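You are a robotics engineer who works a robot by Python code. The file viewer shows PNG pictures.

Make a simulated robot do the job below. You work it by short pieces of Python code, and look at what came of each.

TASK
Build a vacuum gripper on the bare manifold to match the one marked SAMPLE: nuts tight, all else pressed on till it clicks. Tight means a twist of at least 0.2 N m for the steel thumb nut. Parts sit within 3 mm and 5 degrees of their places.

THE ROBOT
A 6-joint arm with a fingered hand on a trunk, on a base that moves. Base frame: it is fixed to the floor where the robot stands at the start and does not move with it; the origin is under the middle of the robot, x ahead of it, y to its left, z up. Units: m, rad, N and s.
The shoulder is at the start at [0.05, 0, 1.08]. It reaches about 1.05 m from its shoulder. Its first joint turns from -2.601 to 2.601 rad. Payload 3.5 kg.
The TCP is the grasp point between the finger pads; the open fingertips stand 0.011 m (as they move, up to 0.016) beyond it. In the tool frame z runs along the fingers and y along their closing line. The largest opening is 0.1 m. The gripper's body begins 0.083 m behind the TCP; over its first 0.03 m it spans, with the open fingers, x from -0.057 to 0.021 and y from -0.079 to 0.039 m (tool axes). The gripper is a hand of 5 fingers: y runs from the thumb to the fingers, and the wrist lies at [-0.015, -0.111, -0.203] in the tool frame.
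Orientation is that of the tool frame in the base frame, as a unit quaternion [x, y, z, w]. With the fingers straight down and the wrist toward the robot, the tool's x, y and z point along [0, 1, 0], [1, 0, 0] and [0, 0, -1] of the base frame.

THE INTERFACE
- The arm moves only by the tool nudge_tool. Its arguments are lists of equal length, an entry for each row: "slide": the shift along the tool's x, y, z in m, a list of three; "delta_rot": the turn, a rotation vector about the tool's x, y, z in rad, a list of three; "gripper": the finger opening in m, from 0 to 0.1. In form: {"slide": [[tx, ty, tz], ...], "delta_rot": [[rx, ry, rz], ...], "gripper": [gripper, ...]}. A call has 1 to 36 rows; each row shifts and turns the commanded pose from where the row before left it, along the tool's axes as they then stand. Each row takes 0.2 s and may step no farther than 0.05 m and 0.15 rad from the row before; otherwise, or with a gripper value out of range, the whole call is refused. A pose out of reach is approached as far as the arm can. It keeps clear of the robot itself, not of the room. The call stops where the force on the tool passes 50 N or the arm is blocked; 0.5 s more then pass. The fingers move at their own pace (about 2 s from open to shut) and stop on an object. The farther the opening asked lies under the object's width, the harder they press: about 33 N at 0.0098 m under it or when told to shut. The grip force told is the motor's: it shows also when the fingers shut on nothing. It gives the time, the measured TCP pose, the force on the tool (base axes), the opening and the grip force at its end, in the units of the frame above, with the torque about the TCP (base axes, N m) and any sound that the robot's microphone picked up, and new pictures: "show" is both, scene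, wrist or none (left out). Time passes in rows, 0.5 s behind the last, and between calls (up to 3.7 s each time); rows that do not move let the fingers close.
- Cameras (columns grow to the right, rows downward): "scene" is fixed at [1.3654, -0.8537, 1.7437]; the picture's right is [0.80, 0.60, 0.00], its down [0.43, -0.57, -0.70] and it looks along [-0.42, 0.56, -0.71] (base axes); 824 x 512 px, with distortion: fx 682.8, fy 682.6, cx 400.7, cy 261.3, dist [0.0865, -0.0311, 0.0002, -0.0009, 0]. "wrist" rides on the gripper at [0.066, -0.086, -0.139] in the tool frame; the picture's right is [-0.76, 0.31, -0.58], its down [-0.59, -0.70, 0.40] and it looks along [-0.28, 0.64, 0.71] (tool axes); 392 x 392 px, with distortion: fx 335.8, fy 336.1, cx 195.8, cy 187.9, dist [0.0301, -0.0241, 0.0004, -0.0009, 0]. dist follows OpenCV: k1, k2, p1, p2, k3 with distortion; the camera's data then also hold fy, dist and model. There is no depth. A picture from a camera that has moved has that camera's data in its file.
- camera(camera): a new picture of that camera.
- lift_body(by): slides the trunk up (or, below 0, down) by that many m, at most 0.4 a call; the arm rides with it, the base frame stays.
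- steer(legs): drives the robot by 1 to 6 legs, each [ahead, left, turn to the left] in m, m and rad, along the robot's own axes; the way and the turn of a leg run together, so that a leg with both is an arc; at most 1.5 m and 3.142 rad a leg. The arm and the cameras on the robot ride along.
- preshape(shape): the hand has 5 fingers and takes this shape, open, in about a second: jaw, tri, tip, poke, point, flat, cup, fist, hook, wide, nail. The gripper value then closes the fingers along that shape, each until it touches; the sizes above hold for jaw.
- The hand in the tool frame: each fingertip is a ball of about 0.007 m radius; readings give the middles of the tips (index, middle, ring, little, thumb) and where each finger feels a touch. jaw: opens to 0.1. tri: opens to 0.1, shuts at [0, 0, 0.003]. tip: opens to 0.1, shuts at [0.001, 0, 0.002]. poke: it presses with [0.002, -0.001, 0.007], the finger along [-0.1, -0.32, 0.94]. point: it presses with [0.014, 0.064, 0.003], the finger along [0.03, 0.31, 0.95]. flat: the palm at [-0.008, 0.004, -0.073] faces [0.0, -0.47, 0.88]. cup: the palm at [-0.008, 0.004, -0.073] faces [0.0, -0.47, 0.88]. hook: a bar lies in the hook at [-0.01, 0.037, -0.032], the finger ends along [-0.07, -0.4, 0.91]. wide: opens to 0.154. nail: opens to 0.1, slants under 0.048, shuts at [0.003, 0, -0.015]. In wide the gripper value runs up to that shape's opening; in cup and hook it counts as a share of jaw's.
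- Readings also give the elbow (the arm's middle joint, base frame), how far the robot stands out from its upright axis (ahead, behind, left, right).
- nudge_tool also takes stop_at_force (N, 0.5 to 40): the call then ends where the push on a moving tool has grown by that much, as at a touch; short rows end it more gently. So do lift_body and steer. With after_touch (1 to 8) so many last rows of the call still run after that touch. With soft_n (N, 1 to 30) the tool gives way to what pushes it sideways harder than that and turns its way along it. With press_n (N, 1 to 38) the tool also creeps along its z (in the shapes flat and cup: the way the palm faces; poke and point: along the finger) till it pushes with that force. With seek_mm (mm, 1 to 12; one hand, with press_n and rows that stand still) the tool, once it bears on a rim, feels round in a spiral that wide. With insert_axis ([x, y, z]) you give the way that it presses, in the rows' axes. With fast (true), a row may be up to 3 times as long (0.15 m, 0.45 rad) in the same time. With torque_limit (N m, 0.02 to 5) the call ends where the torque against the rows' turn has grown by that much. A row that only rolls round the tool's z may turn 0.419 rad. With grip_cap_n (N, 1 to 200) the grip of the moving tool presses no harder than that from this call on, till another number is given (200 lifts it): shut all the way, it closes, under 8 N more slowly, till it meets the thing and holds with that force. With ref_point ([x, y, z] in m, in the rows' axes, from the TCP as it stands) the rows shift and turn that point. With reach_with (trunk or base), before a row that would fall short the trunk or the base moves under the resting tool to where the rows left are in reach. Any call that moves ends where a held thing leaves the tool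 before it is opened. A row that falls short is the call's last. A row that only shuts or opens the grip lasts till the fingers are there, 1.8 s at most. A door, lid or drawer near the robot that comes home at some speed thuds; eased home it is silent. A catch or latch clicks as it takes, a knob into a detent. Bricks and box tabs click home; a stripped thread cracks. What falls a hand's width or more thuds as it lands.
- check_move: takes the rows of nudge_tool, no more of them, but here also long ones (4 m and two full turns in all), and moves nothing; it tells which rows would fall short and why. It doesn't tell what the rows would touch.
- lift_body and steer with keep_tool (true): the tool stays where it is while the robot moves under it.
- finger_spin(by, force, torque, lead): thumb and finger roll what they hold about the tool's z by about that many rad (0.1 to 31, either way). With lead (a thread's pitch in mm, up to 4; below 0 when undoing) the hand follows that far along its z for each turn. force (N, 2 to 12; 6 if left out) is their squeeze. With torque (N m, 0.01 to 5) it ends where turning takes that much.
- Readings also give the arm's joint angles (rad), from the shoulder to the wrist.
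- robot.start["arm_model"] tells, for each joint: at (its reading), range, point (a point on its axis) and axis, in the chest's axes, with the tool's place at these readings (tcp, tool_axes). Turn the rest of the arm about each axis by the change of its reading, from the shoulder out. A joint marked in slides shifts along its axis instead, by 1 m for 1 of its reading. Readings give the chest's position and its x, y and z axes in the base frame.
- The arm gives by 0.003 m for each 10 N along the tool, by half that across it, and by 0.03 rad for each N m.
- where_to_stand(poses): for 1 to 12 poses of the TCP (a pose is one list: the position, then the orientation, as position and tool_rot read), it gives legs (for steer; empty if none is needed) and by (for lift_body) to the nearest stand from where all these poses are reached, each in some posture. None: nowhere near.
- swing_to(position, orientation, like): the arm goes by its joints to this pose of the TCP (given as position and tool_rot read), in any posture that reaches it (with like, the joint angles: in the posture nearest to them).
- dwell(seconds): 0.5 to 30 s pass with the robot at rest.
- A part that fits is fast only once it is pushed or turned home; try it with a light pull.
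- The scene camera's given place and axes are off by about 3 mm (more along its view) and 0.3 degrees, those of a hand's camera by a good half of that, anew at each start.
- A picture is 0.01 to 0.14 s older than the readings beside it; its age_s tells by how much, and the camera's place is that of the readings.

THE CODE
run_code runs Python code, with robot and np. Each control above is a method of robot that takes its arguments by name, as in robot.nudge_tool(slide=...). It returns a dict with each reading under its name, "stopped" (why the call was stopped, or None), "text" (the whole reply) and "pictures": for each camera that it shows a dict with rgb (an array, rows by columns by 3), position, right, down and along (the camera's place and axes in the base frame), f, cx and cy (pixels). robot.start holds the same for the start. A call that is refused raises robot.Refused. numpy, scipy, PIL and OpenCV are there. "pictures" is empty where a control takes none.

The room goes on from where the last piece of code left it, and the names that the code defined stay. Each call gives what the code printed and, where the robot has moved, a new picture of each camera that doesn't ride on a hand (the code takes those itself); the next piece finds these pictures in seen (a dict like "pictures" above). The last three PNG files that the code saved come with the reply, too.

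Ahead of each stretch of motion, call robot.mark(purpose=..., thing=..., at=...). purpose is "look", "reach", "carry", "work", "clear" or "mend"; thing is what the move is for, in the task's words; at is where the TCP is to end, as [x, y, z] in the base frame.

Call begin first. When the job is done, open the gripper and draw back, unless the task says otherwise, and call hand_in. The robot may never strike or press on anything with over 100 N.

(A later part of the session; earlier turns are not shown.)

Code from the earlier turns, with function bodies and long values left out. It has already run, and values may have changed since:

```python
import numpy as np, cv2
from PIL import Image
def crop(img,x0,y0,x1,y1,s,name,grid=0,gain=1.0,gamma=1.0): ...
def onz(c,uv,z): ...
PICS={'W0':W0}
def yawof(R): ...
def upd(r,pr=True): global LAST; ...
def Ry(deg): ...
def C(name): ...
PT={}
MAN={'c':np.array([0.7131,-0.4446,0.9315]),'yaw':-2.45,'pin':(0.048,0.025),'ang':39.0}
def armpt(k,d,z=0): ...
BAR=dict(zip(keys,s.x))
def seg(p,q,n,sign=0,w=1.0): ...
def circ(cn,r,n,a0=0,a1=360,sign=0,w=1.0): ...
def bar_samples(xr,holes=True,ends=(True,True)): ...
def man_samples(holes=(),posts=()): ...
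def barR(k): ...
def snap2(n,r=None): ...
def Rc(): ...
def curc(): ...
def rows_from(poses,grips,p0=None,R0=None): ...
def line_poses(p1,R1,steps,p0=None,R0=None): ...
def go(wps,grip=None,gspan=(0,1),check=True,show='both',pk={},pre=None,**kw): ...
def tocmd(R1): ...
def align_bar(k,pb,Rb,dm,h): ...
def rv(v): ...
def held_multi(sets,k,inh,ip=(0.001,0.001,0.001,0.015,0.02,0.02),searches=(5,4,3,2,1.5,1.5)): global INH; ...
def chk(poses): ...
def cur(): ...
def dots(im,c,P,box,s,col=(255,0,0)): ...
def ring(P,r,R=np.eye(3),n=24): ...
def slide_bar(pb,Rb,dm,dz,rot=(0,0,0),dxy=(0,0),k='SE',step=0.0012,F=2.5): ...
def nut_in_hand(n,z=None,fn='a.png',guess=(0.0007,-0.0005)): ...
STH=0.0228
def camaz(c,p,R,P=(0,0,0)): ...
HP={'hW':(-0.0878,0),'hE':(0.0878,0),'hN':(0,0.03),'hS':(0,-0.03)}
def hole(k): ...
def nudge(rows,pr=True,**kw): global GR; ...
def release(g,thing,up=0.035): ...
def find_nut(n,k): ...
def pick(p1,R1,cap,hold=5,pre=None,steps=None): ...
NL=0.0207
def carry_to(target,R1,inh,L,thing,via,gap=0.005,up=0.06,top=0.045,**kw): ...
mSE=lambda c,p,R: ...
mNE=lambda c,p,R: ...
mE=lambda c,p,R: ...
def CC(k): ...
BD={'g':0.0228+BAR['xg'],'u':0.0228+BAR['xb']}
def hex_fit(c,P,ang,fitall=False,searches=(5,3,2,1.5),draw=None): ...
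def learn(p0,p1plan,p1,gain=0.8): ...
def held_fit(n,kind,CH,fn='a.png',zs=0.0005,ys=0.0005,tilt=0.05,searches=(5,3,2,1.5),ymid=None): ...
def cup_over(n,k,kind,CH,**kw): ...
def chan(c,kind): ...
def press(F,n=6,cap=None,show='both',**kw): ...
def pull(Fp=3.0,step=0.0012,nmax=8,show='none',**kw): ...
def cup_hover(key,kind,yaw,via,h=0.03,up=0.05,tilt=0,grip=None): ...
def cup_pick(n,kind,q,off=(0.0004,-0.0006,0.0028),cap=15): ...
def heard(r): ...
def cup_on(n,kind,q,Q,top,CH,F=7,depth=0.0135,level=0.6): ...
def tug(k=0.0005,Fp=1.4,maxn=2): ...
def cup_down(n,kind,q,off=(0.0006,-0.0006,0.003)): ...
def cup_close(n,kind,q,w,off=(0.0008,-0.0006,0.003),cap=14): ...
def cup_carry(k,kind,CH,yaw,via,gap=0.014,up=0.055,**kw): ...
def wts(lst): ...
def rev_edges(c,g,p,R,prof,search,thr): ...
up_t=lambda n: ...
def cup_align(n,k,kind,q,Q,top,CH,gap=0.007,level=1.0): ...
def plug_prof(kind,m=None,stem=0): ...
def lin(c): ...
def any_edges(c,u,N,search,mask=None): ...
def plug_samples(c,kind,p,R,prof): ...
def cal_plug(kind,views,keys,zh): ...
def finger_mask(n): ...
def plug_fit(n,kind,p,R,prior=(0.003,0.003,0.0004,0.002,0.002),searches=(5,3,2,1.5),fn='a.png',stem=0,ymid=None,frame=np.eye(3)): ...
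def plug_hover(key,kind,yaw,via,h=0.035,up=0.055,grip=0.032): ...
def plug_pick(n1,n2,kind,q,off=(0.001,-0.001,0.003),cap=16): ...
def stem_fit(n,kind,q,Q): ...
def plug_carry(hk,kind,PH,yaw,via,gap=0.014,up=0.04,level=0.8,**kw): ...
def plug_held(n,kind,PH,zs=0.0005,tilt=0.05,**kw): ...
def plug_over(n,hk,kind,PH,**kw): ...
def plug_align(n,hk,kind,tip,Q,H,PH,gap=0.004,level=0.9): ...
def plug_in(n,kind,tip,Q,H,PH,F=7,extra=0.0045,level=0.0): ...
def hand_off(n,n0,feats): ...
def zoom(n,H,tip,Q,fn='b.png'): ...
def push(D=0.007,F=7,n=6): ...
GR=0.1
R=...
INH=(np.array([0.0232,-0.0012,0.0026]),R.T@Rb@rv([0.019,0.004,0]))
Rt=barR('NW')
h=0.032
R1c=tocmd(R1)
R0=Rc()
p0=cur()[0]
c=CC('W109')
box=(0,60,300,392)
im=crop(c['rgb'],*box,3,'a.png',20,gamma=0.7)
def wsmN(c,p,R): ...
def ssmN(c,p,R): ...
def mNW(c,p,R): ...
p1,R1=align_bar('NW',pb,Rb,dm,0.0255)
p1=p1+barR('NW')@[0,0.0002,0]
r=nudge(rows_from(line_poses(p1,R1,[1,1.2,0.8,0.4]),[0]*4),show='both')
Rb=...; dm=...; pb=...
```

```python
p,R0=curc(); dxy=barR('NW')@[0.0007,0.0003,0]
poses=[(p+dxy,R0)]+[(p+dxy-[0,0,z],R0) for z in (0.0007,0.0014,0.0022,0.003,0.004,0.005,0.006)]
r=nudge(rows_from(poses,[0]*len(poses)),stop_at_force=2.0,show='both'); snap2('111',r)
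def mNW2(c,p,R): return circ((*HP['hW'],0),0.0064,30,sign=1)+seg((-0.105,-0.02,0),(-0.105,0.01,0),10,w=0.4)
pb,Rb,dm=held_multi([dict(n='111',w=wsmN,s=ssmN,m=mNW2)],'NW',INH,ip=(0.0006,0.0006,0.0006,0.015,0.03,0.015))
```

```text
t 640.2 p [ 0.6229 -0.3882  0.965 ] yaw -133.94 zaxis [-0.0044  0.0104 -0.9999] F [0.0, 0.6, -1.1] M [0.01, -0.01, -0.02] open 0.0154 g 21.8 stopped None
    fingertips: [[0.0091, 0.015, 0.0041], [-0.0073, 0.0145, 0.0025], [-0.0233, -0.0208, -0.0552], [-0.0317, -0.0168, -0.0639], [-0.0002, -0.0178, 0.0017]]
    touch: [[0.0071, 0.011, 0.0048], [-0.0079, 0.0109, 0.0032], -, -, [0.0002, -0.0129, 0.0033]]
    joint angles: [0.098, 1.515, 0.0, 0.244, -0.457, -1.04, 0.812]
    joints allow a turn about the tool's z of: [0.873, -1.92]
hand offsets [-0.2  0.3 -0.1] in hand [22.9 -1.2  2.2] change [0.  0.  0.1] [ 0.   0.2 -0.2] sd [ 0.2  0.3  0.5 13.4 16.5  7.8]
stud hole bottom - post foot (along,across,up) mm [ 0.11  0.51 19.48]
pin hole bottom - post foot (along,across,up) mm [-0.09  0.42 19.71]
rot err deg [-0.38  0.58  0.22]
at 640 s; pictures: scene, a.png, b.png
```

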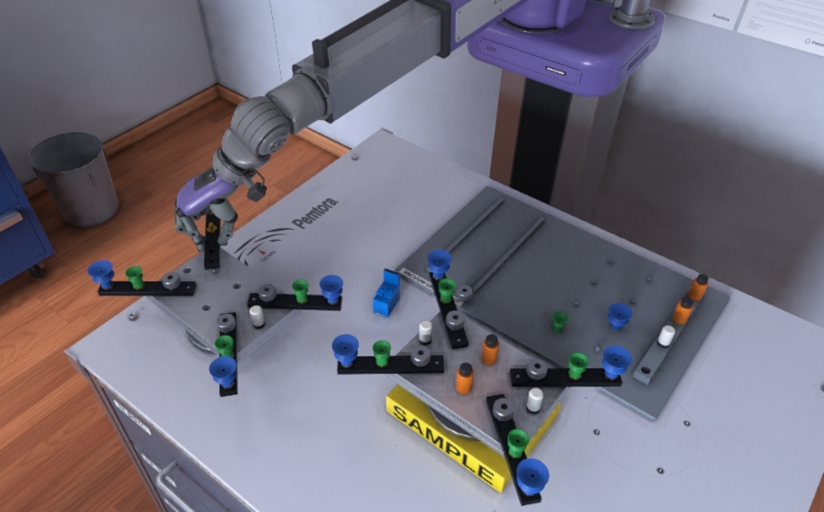

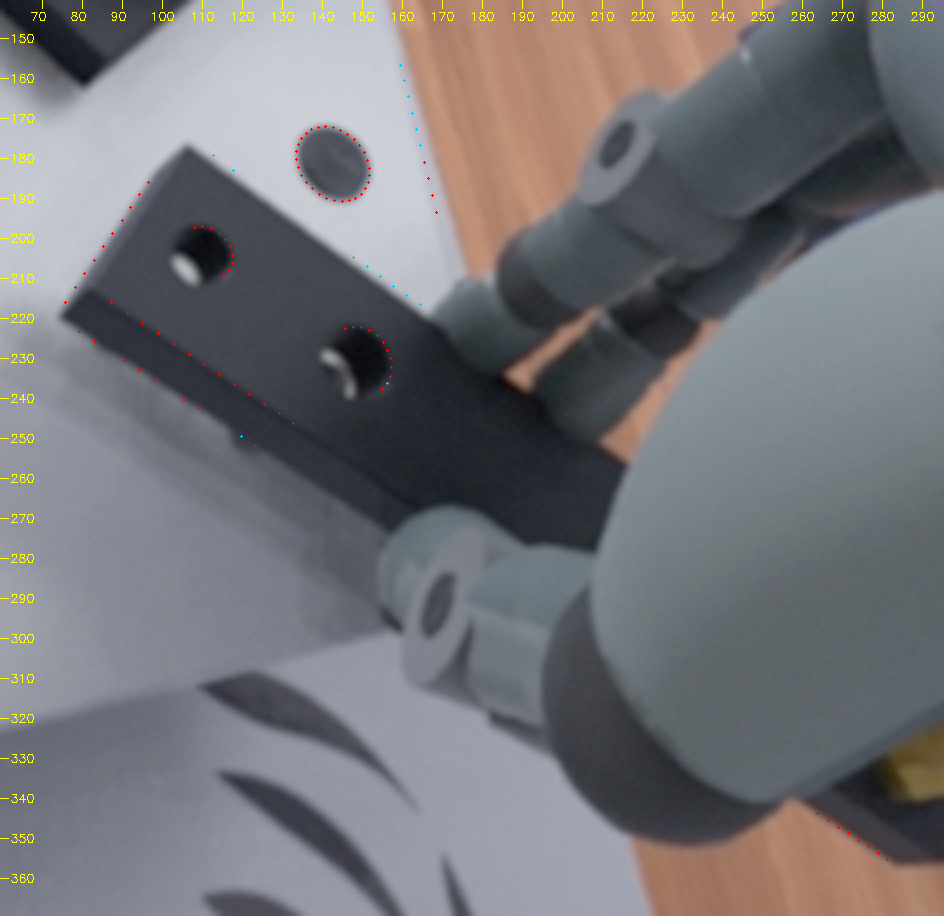

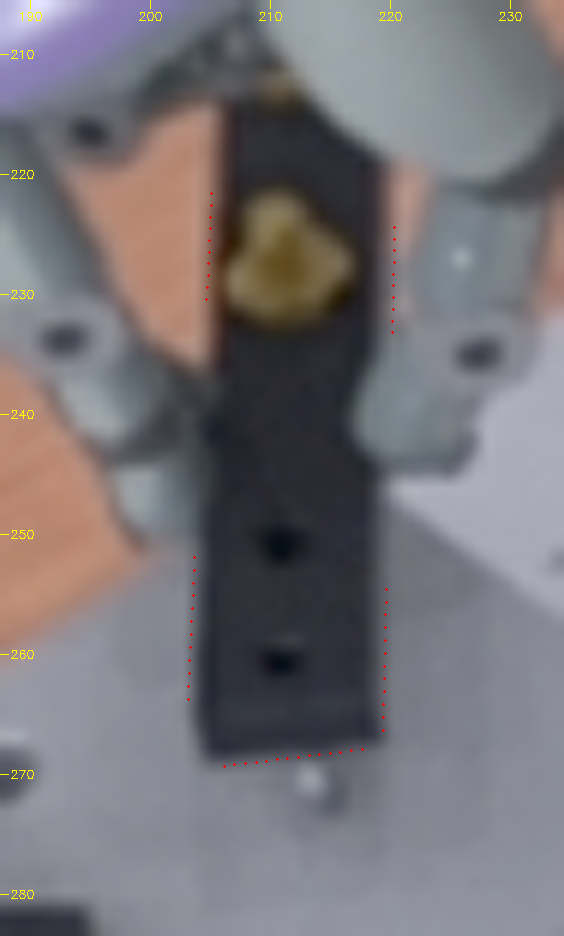

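```python
import inspect
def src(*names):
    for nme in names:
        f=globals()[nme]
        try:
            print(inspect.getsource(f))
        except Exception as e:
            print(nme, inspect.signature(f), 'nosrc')
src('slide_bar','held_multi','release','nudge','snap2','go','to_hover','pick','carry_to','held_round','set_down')
print(cur(), GR)
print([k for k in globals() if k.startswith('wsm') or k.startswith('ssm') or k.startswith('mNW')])
```

```text
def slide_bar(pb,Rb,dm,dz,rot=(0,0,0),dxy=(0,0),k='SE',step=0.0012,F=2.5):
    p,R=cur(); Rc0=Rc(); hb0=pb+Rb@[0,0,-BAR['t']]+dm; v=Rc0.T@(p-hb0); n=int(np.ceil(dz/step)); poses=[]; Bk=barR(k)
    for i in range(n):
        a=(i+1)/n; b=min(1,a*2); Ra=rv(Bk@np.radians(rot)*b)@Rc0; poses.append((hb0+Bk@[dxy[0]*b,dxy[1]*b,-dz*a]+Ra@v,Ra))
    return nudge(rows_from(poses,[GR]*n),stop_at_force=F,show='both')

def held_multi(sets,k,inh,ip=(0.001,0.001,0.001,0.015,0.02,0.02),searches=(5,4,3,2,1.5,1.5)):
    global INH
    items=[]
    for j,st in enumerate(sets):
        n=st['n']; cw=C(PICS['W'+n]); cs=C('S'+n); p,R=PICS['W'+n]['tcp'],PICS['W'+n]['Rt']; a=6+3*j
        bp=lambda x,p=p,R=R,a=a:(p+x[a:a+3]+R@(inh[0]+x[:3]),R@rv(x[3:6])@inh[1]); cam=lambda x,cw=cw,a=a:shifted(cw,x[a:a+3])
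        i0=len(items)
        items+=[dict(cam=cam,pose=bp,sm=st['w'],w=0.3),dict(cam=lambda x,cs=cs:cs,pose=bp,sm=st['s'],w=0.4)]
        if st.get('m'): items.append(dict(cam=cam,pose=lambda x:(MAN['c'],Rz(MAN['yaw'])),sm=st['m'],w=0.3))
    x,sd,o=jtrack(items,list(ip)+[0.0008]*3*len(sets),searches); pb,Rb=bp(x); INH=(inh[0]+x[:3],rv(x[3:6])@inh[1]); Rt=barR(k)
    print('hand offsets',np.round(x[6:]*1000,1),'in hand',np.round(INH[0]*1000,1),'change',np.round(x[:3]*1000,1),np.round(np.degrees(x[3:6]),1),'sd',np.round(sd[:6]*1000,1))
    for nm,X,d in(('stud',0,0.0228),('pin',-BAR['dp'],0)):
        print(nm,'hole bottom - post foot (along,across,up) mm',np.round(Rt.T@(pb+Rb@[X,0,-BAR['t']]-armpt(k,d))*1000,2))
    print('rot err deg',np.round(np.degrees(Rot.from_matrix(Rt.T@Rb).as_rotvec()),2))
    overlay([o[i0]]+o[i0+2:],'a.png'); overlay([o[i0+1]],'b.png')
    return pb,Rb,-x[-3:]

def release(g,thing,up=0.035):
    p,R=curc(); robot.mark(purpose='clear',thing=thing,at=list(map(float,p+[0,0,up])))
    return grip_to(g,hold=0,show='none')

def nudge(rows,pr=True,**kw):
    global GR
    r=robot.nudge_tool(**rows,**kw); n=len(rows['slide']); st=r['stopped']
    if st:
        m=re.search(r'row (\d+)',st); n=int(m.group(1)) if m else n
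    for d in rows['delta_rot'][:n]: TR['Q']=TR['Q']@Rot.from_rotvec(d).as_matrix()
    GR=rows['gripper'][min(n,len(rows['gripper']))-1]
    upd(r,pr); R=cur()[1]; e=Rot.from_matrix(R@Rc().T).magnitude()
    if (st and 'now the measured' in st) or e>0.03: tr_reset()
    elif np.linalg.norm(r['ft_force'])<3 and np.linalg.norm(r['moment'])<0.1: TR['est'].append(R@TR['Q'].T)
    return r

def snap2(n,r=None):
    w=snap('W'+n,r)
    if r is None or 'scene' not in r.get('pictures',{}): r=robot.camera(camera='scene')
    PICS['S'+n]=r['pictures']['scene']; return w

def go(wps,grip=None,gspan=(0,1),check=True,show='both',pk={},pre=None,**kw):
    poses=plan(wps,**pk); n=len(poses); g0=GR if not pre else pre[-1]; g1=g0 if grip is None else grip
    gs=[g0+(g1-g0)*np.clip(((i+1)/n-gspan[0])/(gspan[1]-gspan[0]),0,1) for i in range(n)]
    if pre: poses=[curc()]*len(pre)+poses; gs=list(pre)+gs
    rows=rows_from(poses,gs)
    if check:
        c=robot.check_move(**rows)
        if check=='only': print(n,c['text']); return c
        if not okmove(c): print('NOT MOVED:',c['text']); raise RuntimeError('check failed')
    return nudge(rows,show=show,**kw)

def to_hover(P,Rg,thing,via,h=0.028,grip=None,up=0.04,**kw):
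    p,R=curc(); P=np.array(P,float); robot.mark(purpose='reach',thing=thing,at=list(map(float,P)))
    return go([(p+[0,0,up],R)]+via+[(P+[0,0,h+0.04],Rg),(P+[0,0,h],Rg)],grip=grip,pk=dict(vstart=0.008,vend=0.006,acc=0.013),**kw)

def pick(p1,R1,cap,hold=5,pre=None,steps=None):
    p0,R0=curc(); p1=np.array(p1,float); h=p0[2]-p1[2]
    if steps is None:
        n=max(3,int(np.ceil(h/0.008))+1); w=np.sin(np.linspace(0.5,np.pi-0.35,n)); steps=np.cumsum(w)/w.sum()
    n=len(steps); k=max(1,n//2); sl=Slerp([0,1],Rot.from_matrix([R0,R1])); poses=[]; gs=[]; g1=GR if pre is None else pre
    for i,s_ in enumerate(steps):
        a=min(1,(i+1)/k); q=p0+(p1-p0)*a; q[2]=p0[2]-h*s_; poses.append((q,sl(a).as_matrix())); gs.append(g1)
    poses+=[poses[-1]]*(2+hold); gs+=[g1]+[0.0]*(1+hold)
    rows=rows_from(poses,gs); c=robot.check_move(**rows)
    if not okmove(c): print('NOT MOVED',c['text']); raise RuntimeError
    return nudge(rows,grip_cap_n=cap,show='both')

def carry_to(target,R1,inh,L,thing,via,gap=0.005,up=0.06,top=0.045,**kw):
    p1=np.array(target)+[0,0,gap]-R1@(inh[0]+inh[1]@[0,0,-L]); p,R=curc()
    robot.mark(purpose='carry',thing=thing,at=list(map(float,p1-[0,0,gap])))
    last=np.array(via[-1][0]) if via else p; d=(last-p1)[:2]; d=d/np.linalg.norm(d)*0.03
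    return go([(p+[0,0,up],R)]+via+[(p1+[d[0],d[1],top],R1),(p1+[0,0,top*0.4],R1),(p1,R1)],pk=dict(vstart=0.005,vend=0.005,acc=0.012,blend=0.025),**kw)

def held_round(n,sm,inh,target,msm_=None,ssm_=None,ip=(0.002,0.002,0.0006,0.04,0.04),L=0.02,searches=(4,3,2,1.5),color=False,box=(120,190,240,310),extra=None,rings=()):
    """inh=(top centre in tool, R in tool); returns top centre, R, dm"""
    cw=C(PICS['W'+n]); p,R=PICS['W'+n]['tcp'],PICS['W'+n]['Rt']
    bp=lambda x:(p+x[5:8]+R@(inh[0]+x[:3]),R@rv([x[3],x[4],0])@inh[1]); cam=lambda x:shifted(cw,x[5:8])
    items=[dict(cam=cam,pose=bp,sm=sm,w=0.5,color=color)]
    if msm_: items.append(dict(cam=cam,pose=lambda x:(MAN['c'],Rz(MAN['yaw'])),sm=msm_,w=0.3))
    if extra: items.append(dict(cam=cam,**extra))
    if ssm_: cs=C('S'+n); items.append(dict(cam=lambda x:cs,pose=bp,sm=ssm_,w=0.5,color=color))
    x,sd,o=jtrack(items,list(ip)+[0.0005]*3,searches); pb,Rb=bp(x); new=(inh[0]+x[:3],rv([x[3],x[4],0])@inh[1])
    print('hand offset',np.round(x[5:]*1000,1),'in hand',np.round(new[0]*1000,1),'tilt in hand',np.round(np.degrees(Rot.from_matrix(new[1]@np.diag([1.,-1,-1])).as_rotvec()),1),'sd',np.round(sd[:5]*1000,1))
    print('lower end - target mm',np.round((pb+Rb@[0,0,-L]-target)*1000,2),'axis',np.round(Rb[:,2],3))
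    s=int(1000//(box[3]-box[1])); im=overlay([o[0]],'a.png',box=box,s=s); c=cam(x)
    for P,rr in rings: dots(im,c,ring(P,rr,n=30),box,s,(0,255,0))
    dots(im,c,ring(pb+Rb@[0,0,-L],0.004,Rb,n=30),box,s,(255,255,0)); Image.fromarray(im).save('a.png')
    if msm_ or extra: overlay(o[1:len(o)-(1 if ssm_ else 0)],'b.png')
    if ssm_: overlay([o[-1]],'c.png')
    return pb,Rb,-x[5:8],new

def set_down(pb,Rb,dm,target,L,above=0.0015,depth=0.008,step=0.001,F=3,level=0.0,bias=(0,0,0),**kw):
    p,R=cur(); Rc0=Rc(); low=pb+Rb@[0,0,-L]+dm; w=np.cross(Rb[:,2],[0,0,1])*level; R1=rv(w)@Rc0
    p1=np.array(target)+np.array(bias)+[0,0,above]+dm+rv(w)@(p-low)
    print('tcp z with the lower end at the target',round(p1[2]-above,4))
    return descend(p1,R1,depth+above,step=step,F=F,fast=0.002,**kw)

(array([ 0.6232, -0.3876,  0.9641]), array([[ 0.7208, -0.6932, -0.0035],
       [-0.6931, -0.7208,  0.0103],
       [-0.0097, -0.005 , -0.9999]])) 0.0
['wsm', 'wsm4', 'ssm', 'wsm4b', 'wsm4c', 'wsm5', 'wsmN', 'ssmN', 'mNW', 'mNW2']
at 640 s; pictures: none, as the robot has not moved
```

```python
p,R=cur(); robot.mark(purpose='carry',thing='black bar',at=[float(p[0]),float(p[1]),float(p[2]-0.0195)])
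r=slide_bar(pb,Rb,dm,0.022,dxy=(0,-0.0002),k='NW'); print(r['text'][:600])
n='112'; snap2(n,r)
pb,Rb,dm=held_multi([dict(n=n,w=wsmN,s=ssmN,m=mNW2)],'NW',INH)
```

```text
t 644.1 p [ 0.6223 -0.3883  0.946 ] yaw -133.94 zaxis [-0.0044  0.0104 -0.9999] F [0.1, 0.0, 2.1] M [-0.01, 0.0, -0.01] open 0.0163 g 22.4 stopped stopped in row 17: the force on the tool changed by as much as was asked; the commanded pose now lies on the row's line, as far along as the tool got
    fingertips: [[0.0091, 0.015, 0.0041], [-0.0073, 0.0145, 0.0025], [-0.0233, -0.0208, -0.0552], [-0.0317, -0.0168, -0.0639], [-0.0002, -0.0178, 0.0017]]
    touch: [[0.0097, 0.0107, 0.004], [-0.0085, 0.0105, 0.0029], -, -, [-0.0002, -0.0132, 0.0032]]
    joint angles: [0.098, 1.489, 0.0, 0.246, -0.464, -1.018, 0.826]
    joints allow a turn about the tool's z of: [0.873, -1.92]
    stopped in row 17: the force on the tool changed by as much as was asked; the commanded pose now lies on the row's line, as far along as the tool got
clock: 644.1
position: [0.6223, -0.3883, 0.946]
tool_rot: [0.927, -0.374, -0.004, -0.004]
ft_force: [0.1, 0.0, 2.1]
moment: [-0.01, 0.0, -0.01]
opening: 0.0163
grasp_force: 22.4
shape: tri
fingertips: [[0.0091, 0.015, 0.0041], [-0.0073, 0.0145, 0.0025], [-0.0233, -0.0208, -0.0552], [-0.0317, -0.0168, -0.0639], [-0.0002, -0.0178, 0.0017]]
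touch: [[0.0097, 0.0107, 0.004], [-0.0085, 0.0105, 0.0029], -, -, [-0.0002, -0.0132, 0.0032]]
joint angles: [0.098, 1.489, 0.0, 0.246, -0.464, -1.018, 0.826]
elbow: [0.6972, -0.1989, 1.1574]
joints allow a turn about the tool's z of: [0.873, -1.92]
trunk trave
hand offsets [ 0.5  0.3 -0.4] in hand [22.9 -1.6  2.3] change [-0.  -0.4  0. ] [-0.  -0.3 -1. ] sd [ 0.3  0.4  0.7 13.4 14.8  7.2]
stud hole bottom - post foot (along,across,up) mm [0.32 0.54 0.89]
pin hole bottom - post foot (along,across,up) mm [0.13 0.06 1.  ]
rot err deg [-0.37  0.28  1.17]
at 644 s; pictures: scene, a.png, b.png
```

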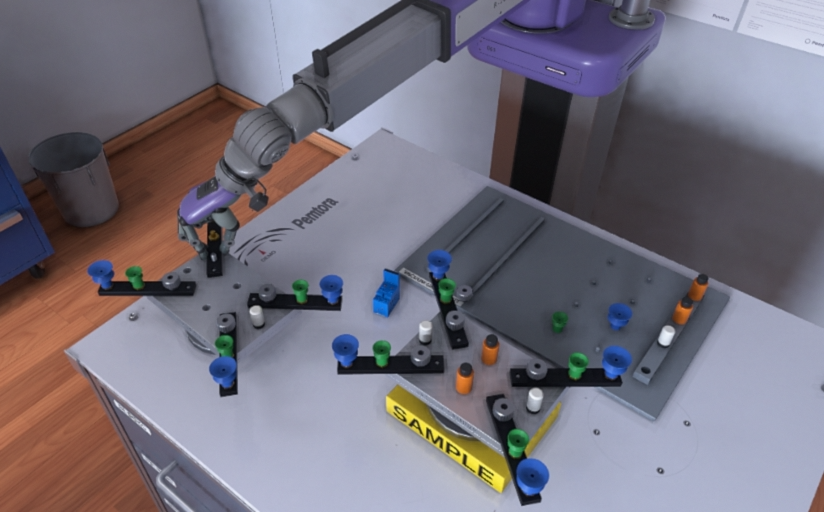

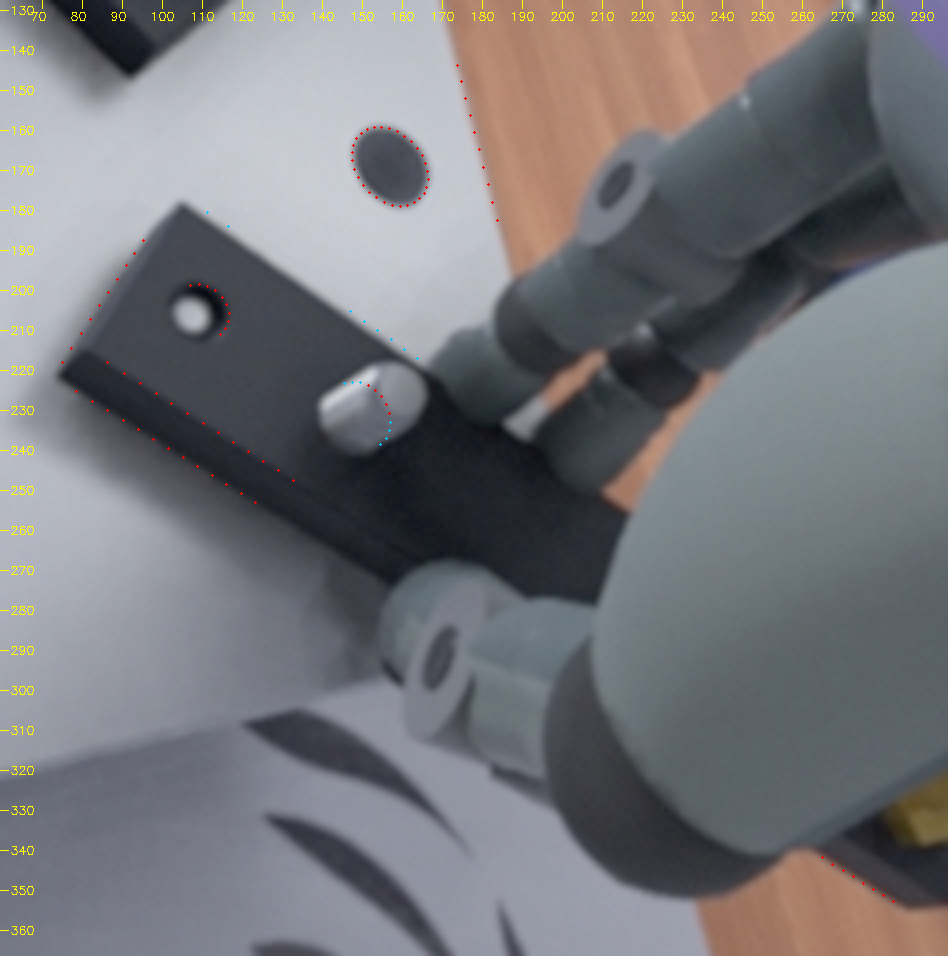

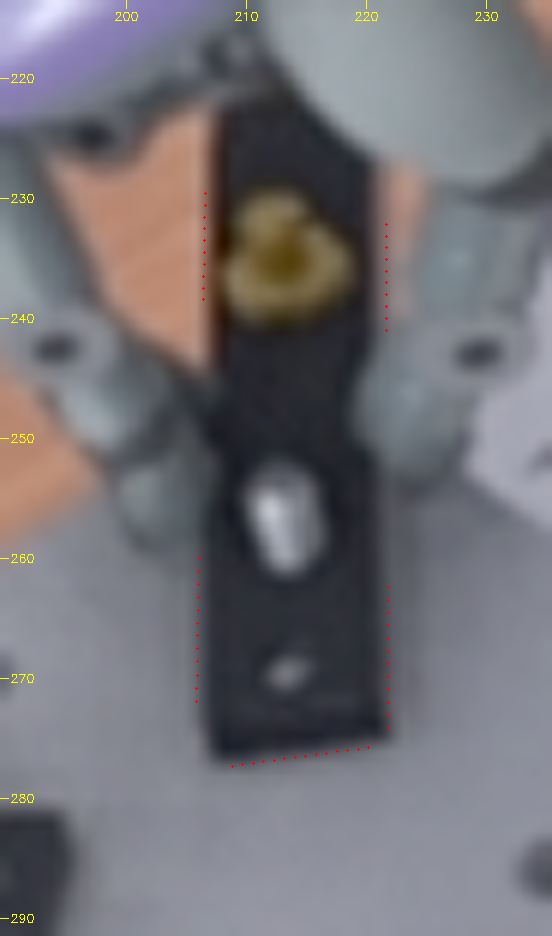

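```python
r=release(0.036,'black bar',up=0.08)
p,R=curc()
r=go([(p+[0,0,0.055],R),(np.array([0.70,-0.30,1.06]),tocmd(Ry(-138)))],grip=0.05,gspan=(0.4,1),pk=dict(vstart=0.008,vend=0.02))
n='113'; snap2(n,r)
robot.mark(purpose='reach',thing='steel thumb nut',at=[0.9875,-0.1772,0.896])
r=robot.preshape(shape='tip'); upd(r); GR=0.1
for y in(-140,-145,-150,-155):
    print(y,chk([(PT['n3']+[0,0,0.06],Ry(y)),(PT['n3']+[0,0,-0.003],Ry(y))]))
c=C('S113'); im=crop(c['rgb'],150,180,300,310,6,'a.png',10)
```

```text
t 645.9 p [ 0.6222 -0.3886  0.9457] yaw -133.94 zaxis [-0.0044  0.0104 -0.9999] F [-0.3, 0.3, -0.3] M [-0.01, 0.0, -0.02] open 0.037 g 0.0 stopped None
    mean force: [0.05, 0.1, 0.23]
    fingertips: [[0.0086, 0.0251, 0.0039], [-0.0073, 0.0248, 0.0035], [-0.0238, -0.0168, -0.0403], [-0.0333, -0.0162, -0.0499], [0.0003, -0.0265, 0.0029]]
    joint angles: [0.098, 1.489, 0.0, 0.246, -0.464, -1.018, 0.826]
    joints allow a turn about the tool's z of: [0.873, -1.92]
t 648.0 p [ 0.7006 -0.3001  1.0608] yaw -137.90 zaxis [ 0.0018 -0.0008 -1.    ] F [0.4, -0.5, 0.0] M [-0.02, -0.06, -0.02] open 0.0492 g 0.0 stopped None
    fingertips: [[0.0101, 0.0321, 0.0042], [-0.0084, 0.0321, 0.0043], [-0.0242, -0.0157, -0.0412], [-0.0331, -0.0152, -0.0488], [0.0, -0.0313, 0.0031]]
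    joint angles: [-0.019, 1.658, 0.0, 0.157, -0.503, -1.243, 0.929]
    joints allow a turn about the tool's z of: [1.222, -1.92]
t 648.9 p [ 0.7007 -0.3003  1.0609] yaw -137.90 zaxis [ 0.0018 -0.0008 -1.    ] F [0.1, 0.3, -0.1] M [0.0, 0.0, 0.0] open 0.0987 g 0.0 stopped None
    fingertips: [[0.0009, 0.0547, 0.0001], [-0.0089, -0.0108, -0.0305], [-0.0242, -0.0157, -0.0412], [-0.0331, -0.0152, -0.0488], [0.0006, -0.0567, 0.0031]]
    joint angles: [-0.019, 1.658, 0.0, 0.157, -0.503, -1.244, 0.929]
-140 (True, 'every row is in reach')
-145 (True, 'every row is in reach')
-150 (True, 'every row is in reach')
-155 (True, 'every row is in reach')
at 649 s; pictures: scene, a.png
```

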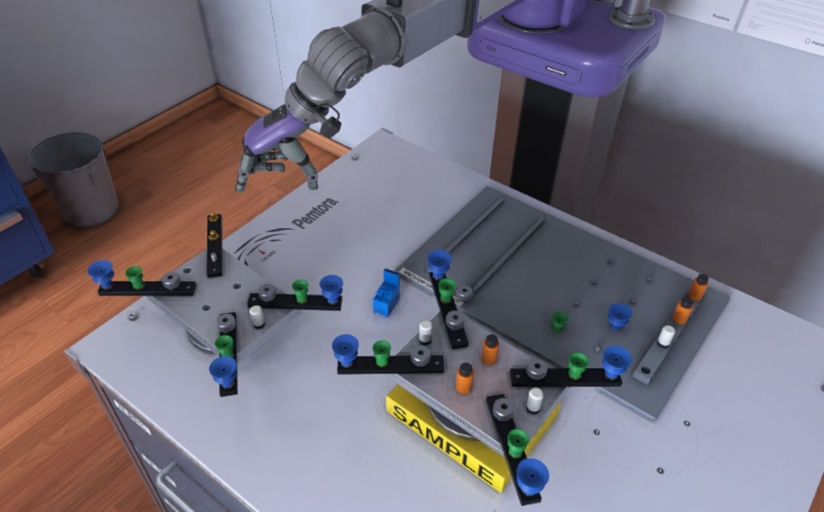

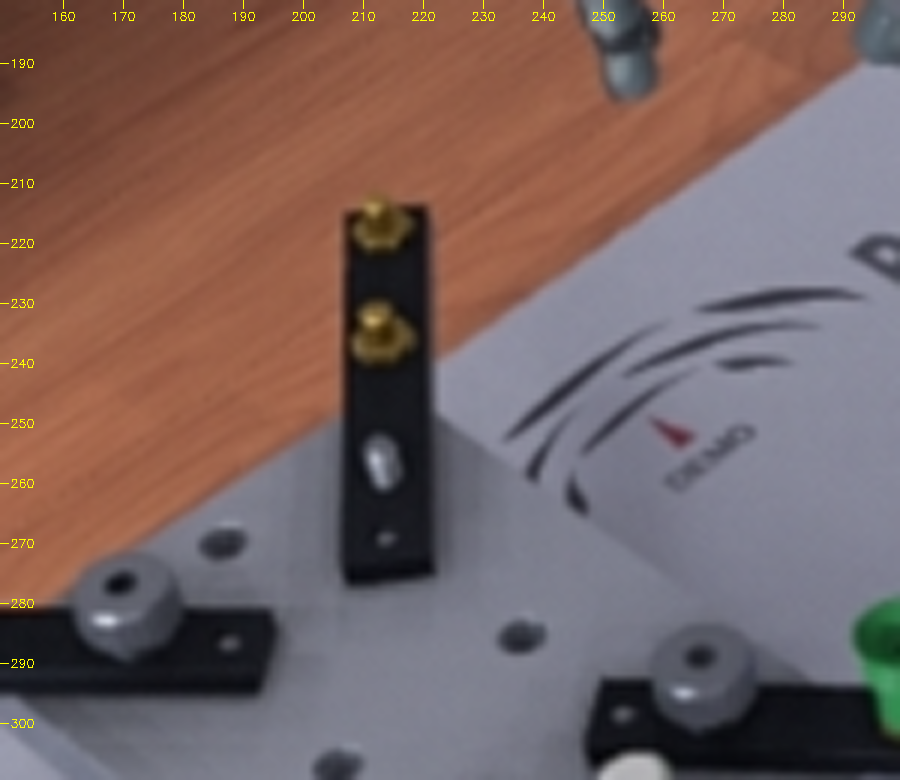

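```python
Rg=tocmd(Ry(-150)); p,R=curc(); P=PT['n3'].copy()
robot.mark(purpose='reach',thing='steel thumb nut',at=[float(P[0]),float(P[1]),float(P[2]-0.003)])
p0=cur()[0]
r=go([(np.array([0.87,-0.18,1.045]),tocmd(Ry(-146))),(P+[-0.008,0.01,0.085],Rg),(P+[0,0,0.028],Rg)],grip=0.037,gspan=(0,0.7),pk=dict(vstart=0.02,vend=0.006,acc=0.013))
n='114'; snap2(n,r); learn(p0,P+[0,0,0.028],cur()[0],gain=0.5)
Pn=find_nut(n,'n3'); print(Pn)
Image.fromarray(PICS['W'+n]['rgb']).resize((784,784)).save('b.png')
```

```text
t 652.4 p [ 0.9878 -0.1766  0.9266] yaw -149.85 zaxis [-0.001  -0.0017 -1.    ] F [0.2, -0.5, 0.1] M [0.02, -0.02, 0.03] open 0.0372 g 0.0 stopped None
    fingertips: [[-0.0001, 0.0271, 0.0044], [-0.0089, -0.012, -0.0316], [-0.0235, -0.0166, -0.0414], [-0.034, -0.0158, -0.049], [0.0004, -0.0272, 0.004]]
    joint angles: [-0.538, 1.443, 0.0, 0.141, -0.649, -1.478, 1.667]
    joints allow a turn about the tool's z of: [1.047, -3.84]
tilt estimate mended by [0.0007 0.0004 0.0018]
nut seen at [ 0.9875 -0.178   0.8991] off [-0.1 -0.8  0. ] r 4.16 e 0.09
[ 0.9875 -0.178   0.8991]
at 652 s; pictures: scene, b.png
```

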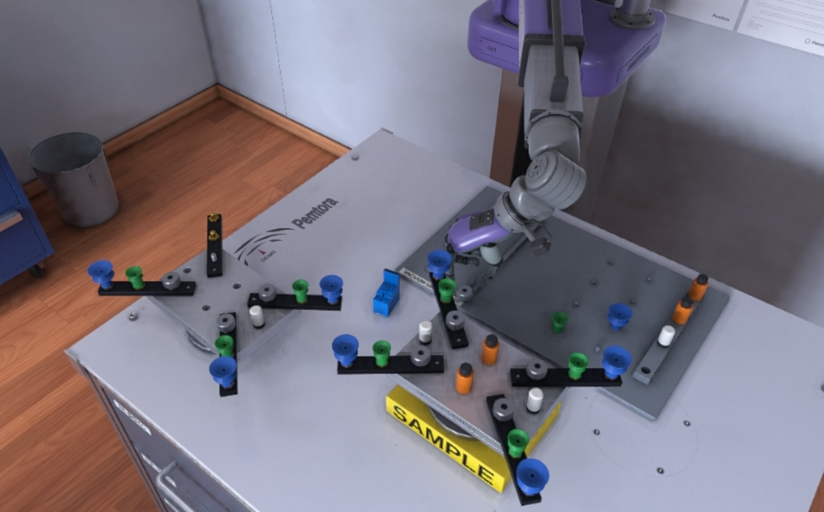

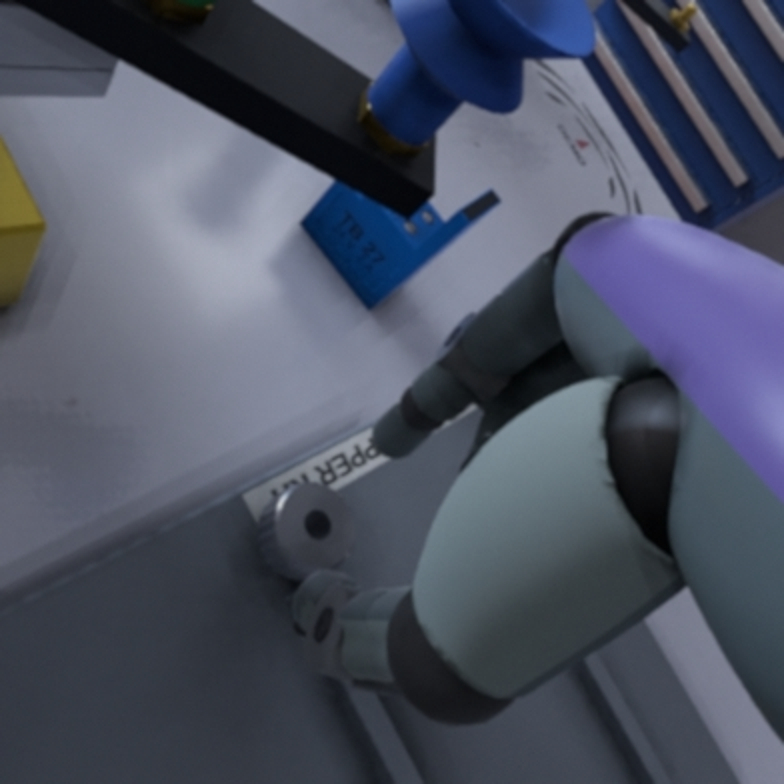

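```python
c=C(PICS['W114']); p,R=cur()
for uv,z in(((217,96),0.984),((217,70),0.984),((297,20),1.024)):
    X=onz(c,uv,z); print(np.round(X,4),np.round(R.T@(np.ravel(X)-p)*1000,1))
r=pick(Pn+[0,0,-0.003]-R@[0.0006,0,0],Rc(),15,hold=4)
n='115'; snap2(n,r); q=nut_in_hand(n,z=cur()[0][2]-Pn[2]); print(np.round(q*1000,2))
NH=(q,np.diag([1.,-1,-1]))
```

```text
[ 0.9774 -0.228   0.984 ] [ 40.9  34.9 -57. ]
[ 0.9671 -0.2402  0.984 ] [ 46.2  49.9 -56.9]
[ 0.9709 -0.2299  1.024 ] [ 39.3  41.5 -97. ]
t 655.9 p [ 0.9884 -0.1779  0.8972] yaw -149.85 zaxis [-0.001  -0.0017 -1.    ] F [-0.9, -1.0, 0.6] M [0.06, -0.02, 0.02] open 0.0191 g 14.7 stopped None
    mean force: [-0.07, -0.06, -0.06]
    fingertips: [[0.0027, 0.017, 0.0038], [-0.0075, -0.0168, -0.0479], [-0.0228, -0.0196, -0.0525], [-0.031, -0.0167, -0.0616], [-0.0002, -0.0166, 0.0026]]
    touch: [[0.0026, 0.0135, 0.0034], -, -, -, [0.0, -0.0119, 0.0032]]
    joint angles: [-0.538, 1.396, 0.0, 0.148, -0.653, -1.44, 1.695]
    joints allow a turn about the tool's z of: [1.222, -4.014]
hole [ 0.67  1.47 -2.56] r 4.15 e 0.15 rim [ 0.51  1.45 -2.56] r 12.02 e 0.25
[ 0.67  1.47 -2.56]
at 656 s; pictures: scene, a.png
```

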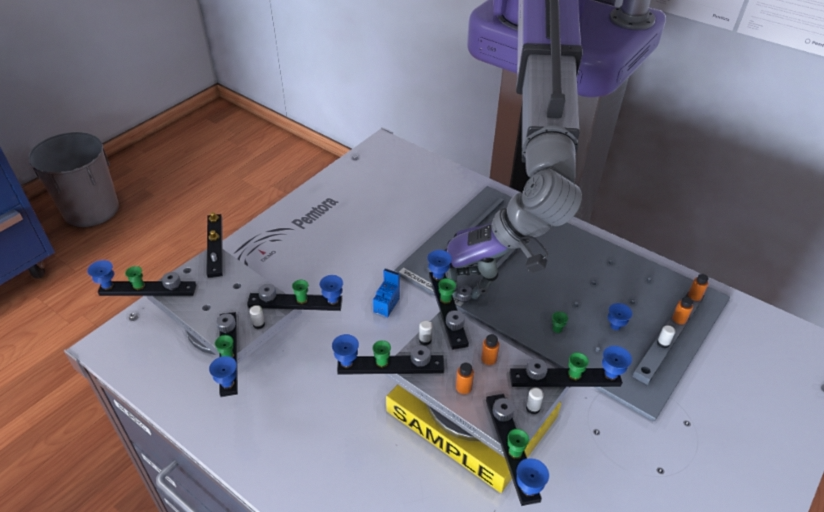

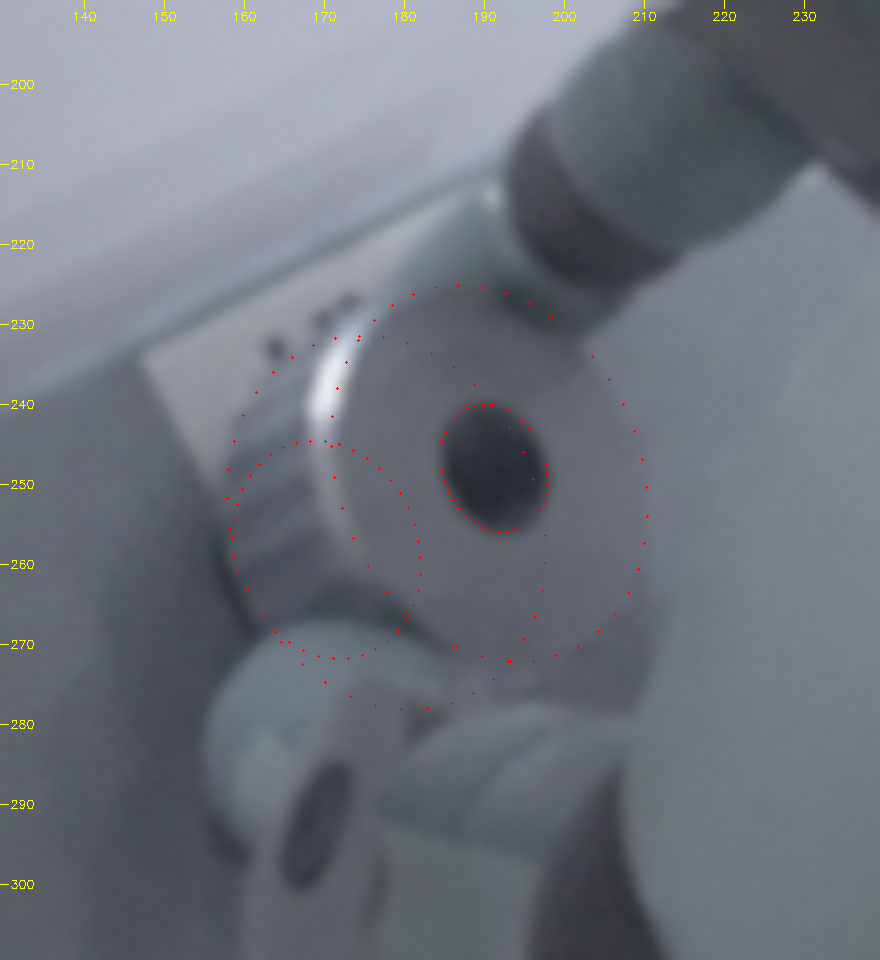

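```python
tg=armpt('NW',0.0228,STH); R1=tocmd(Ry(-40)); print(tg)
print(chk([(tg+[0,0,0.03],Ry(-40)),(tg+[0,0,0.005],Ry(-40))]))
p,R=curc(); p0=cur()[0]
via=[(np.array([0.955,-0.16,1.02]),tocmd(Ry(-140))),(np.array([0.80,-0.22,1.045]),tocmd(Ry(-92))),(np.array([0.68,-0.335,1.04]),tocmd(Ry(-50)))]
r=carry_to(tg,R1,NH,NL,'steel thumb nut',via,gap=0.007,up=0.05)
pp=np.array(tg)+[0,0,0.007]-R1@(NH[0]+NH[1]@[0,0,-NL])
n='116'; snap2(n,r); learn(p0,pp,cur()[0],gain=0.5)
Image.fromarray(PICS['W'+n]['rgb']).resize((980,980),Image.BICUBIC).save('b.png')
import types
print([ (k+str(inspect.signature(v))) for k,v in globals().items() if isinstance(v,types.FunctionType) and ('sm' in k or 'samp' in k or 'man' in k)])
```

```text
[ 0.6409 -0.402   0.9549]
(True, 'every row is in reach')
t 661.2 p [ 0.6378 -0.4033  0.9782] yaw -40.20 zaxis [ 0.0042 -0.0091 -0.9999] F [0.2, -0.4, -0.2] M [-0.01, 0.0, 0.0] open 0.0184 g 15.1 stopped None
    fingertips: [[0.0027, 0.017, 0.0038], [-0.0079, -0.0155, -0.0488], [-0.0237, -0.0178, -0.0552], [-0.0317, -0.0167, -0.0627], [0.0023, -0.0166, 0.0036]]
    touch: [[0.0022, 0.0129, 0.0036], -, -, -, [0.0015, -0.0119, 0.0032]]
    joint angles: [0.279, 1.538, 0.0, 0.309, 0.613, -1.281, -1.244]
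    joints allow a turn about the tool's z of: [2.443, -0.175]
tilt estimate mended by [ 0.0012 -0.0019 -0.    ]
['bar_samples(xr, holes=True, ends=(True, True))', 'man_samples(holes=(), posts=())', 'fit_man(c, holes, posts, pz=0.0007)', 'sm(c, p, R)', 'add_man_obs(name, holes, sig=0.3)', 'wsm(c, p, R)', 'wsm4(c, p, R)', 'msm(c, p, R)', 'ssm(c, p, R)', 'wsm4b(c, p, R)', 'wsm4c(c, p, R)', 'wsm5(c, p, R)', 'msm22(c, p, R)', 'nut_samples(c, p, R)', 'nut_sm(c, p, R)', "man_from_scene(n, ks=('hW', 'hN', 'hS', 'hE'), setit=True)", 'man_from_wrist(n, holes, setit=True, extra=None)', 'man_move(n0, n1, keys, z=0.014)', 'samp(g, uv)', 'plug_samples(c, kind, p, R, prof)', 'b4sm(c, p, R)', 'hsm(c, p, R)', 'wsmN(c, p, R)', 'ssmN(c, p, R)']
at 661 s; pictures: scene, b.png
```

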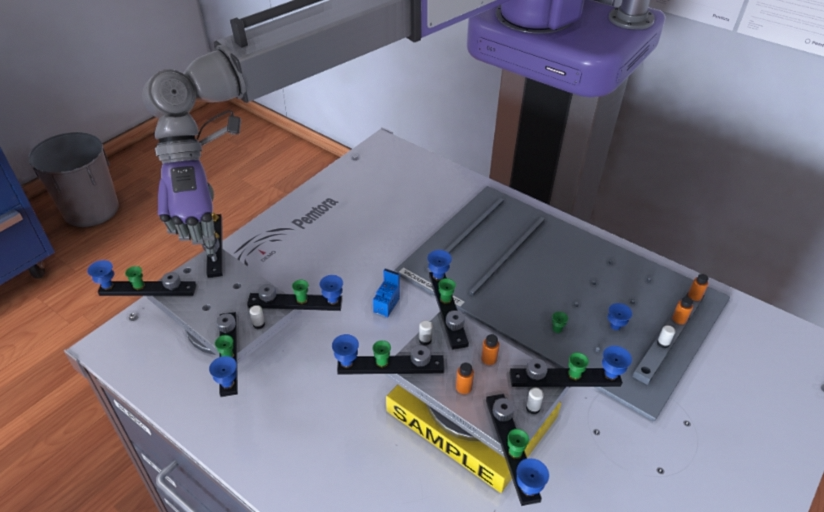

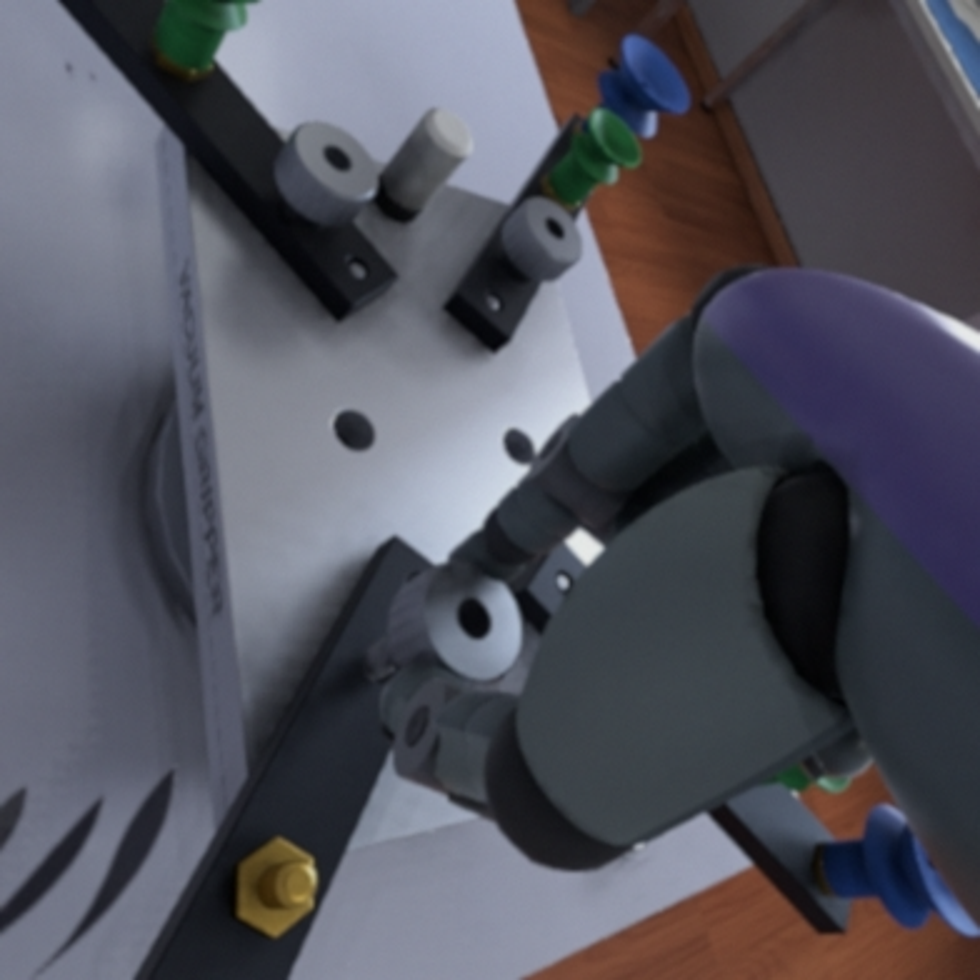

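```python
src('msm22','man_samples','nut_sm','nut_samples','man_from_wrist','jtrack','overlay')
print(mNW2,mNE,mSE,mE)
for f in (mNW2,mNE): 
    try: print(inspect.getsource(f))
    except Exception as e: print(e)
crop(PICS['W116']['rgb'],120,200,240,310,9,'a.png',10,gamma=0.6);
```

```text
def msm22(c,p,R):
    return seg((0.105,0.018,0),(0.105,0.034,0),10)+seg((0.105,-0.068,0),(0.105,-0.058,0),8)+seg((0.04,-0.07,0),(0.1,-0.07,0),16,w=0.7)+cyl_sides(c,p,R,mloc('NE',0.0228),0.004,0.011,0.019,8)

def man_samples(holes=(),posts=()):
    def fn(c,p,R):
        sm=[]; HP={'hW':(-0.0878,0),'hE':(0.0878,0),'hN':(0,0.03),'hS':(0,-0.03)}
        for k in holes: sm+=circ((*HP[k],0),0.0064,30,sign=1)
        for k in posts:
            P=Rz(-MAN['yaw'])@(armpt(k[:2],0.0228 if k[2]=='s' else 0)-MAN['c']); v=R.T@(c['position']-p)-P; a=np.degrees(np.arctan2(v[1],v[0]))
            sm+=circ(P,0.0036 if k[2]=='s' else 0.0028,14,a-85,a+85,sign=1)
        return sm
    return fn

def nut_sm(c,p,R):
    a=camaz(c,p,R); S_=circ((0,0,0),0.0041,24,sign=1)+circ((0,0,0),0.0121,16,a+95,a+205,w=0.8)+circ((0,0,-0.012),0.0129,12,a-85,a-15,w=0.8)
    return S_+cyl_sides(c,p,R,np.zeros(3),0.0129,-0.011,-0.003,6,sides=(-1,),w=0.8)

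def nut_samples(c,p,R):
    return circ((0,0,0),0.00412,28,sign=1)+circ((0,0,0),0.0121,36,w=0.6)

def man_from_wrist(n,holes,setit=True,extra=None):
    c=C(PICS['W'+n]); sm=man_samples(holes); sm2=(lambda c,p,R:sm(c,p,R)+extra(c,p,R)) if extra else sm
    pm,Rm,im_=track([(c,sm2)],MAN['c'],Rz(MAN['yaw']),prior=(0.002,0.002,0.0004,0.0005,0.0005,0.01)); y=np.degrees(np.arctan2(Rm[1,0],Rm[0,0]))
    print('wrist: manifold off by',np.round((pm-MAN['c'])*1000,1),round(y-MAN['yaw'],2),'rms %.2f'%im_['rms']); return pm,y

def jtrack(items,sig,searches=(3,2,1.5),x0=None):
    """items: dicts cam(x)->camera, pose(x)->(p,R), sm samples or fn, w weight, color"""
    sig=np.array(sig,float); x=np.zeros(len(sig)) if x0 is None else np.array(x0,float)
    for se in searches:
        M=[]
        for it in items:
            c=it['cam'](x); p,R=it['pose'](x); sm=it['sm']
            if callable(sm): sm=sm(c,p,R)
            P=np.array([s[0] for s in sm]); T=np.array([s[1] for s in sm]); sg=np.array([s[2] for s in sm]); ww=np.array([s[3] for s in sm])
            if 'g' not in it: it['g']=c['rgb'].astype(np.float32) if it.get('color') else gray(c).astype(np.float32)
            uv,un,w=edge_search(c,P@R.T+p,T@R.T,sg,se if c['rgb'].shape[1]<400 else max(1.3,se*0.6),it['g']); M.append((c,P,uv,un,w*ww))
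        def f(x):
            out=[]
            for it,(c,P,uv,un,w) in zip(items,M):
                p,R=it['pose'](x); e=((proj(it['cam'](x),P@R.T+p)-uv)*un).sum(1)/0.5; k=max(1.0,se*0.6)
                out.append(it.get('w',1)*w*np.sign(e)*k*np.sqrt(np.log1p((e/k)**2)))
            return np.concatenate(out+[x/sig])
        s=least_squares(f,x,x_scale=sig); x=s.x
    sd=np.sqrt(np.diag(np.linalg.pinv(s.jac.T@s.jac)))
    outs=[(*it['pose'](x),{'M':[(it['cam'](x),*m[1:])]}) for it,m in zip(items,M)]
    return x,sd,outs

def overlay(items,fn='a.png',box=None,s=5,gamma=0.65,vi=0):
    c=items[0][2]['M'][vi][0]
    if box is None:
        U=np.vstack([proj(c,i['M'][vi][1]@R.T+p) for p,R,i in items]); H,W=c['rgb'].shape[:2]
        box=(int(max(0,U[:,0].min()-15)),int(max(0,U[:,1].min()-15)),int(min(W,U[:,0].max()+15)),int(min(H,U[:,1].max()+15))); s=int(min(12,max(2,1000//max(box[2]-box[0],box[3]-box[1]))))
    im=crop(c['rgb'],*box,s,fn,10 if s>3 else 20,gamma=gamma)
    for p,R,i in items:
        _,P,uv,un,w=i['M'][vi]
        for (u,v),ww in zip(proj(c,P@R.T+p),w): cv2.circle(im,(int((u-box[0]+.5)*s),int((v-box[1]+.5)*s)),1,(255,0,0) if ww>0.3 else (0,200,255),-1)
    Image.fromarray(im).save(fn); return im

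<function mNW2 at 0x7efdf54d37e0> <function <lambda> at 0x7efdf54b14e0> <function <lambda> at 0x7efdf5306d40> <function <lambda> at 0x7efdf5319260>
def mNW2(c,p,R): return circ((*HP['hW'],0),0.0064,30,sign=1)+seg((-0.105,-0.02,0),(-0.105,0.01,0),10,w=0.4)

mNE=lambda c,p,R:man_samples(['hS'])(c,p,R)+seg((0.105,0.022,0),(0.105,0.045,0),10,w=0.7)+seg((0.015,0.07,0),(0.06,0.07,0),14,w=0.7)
at 661 s; pictures: a.png
```

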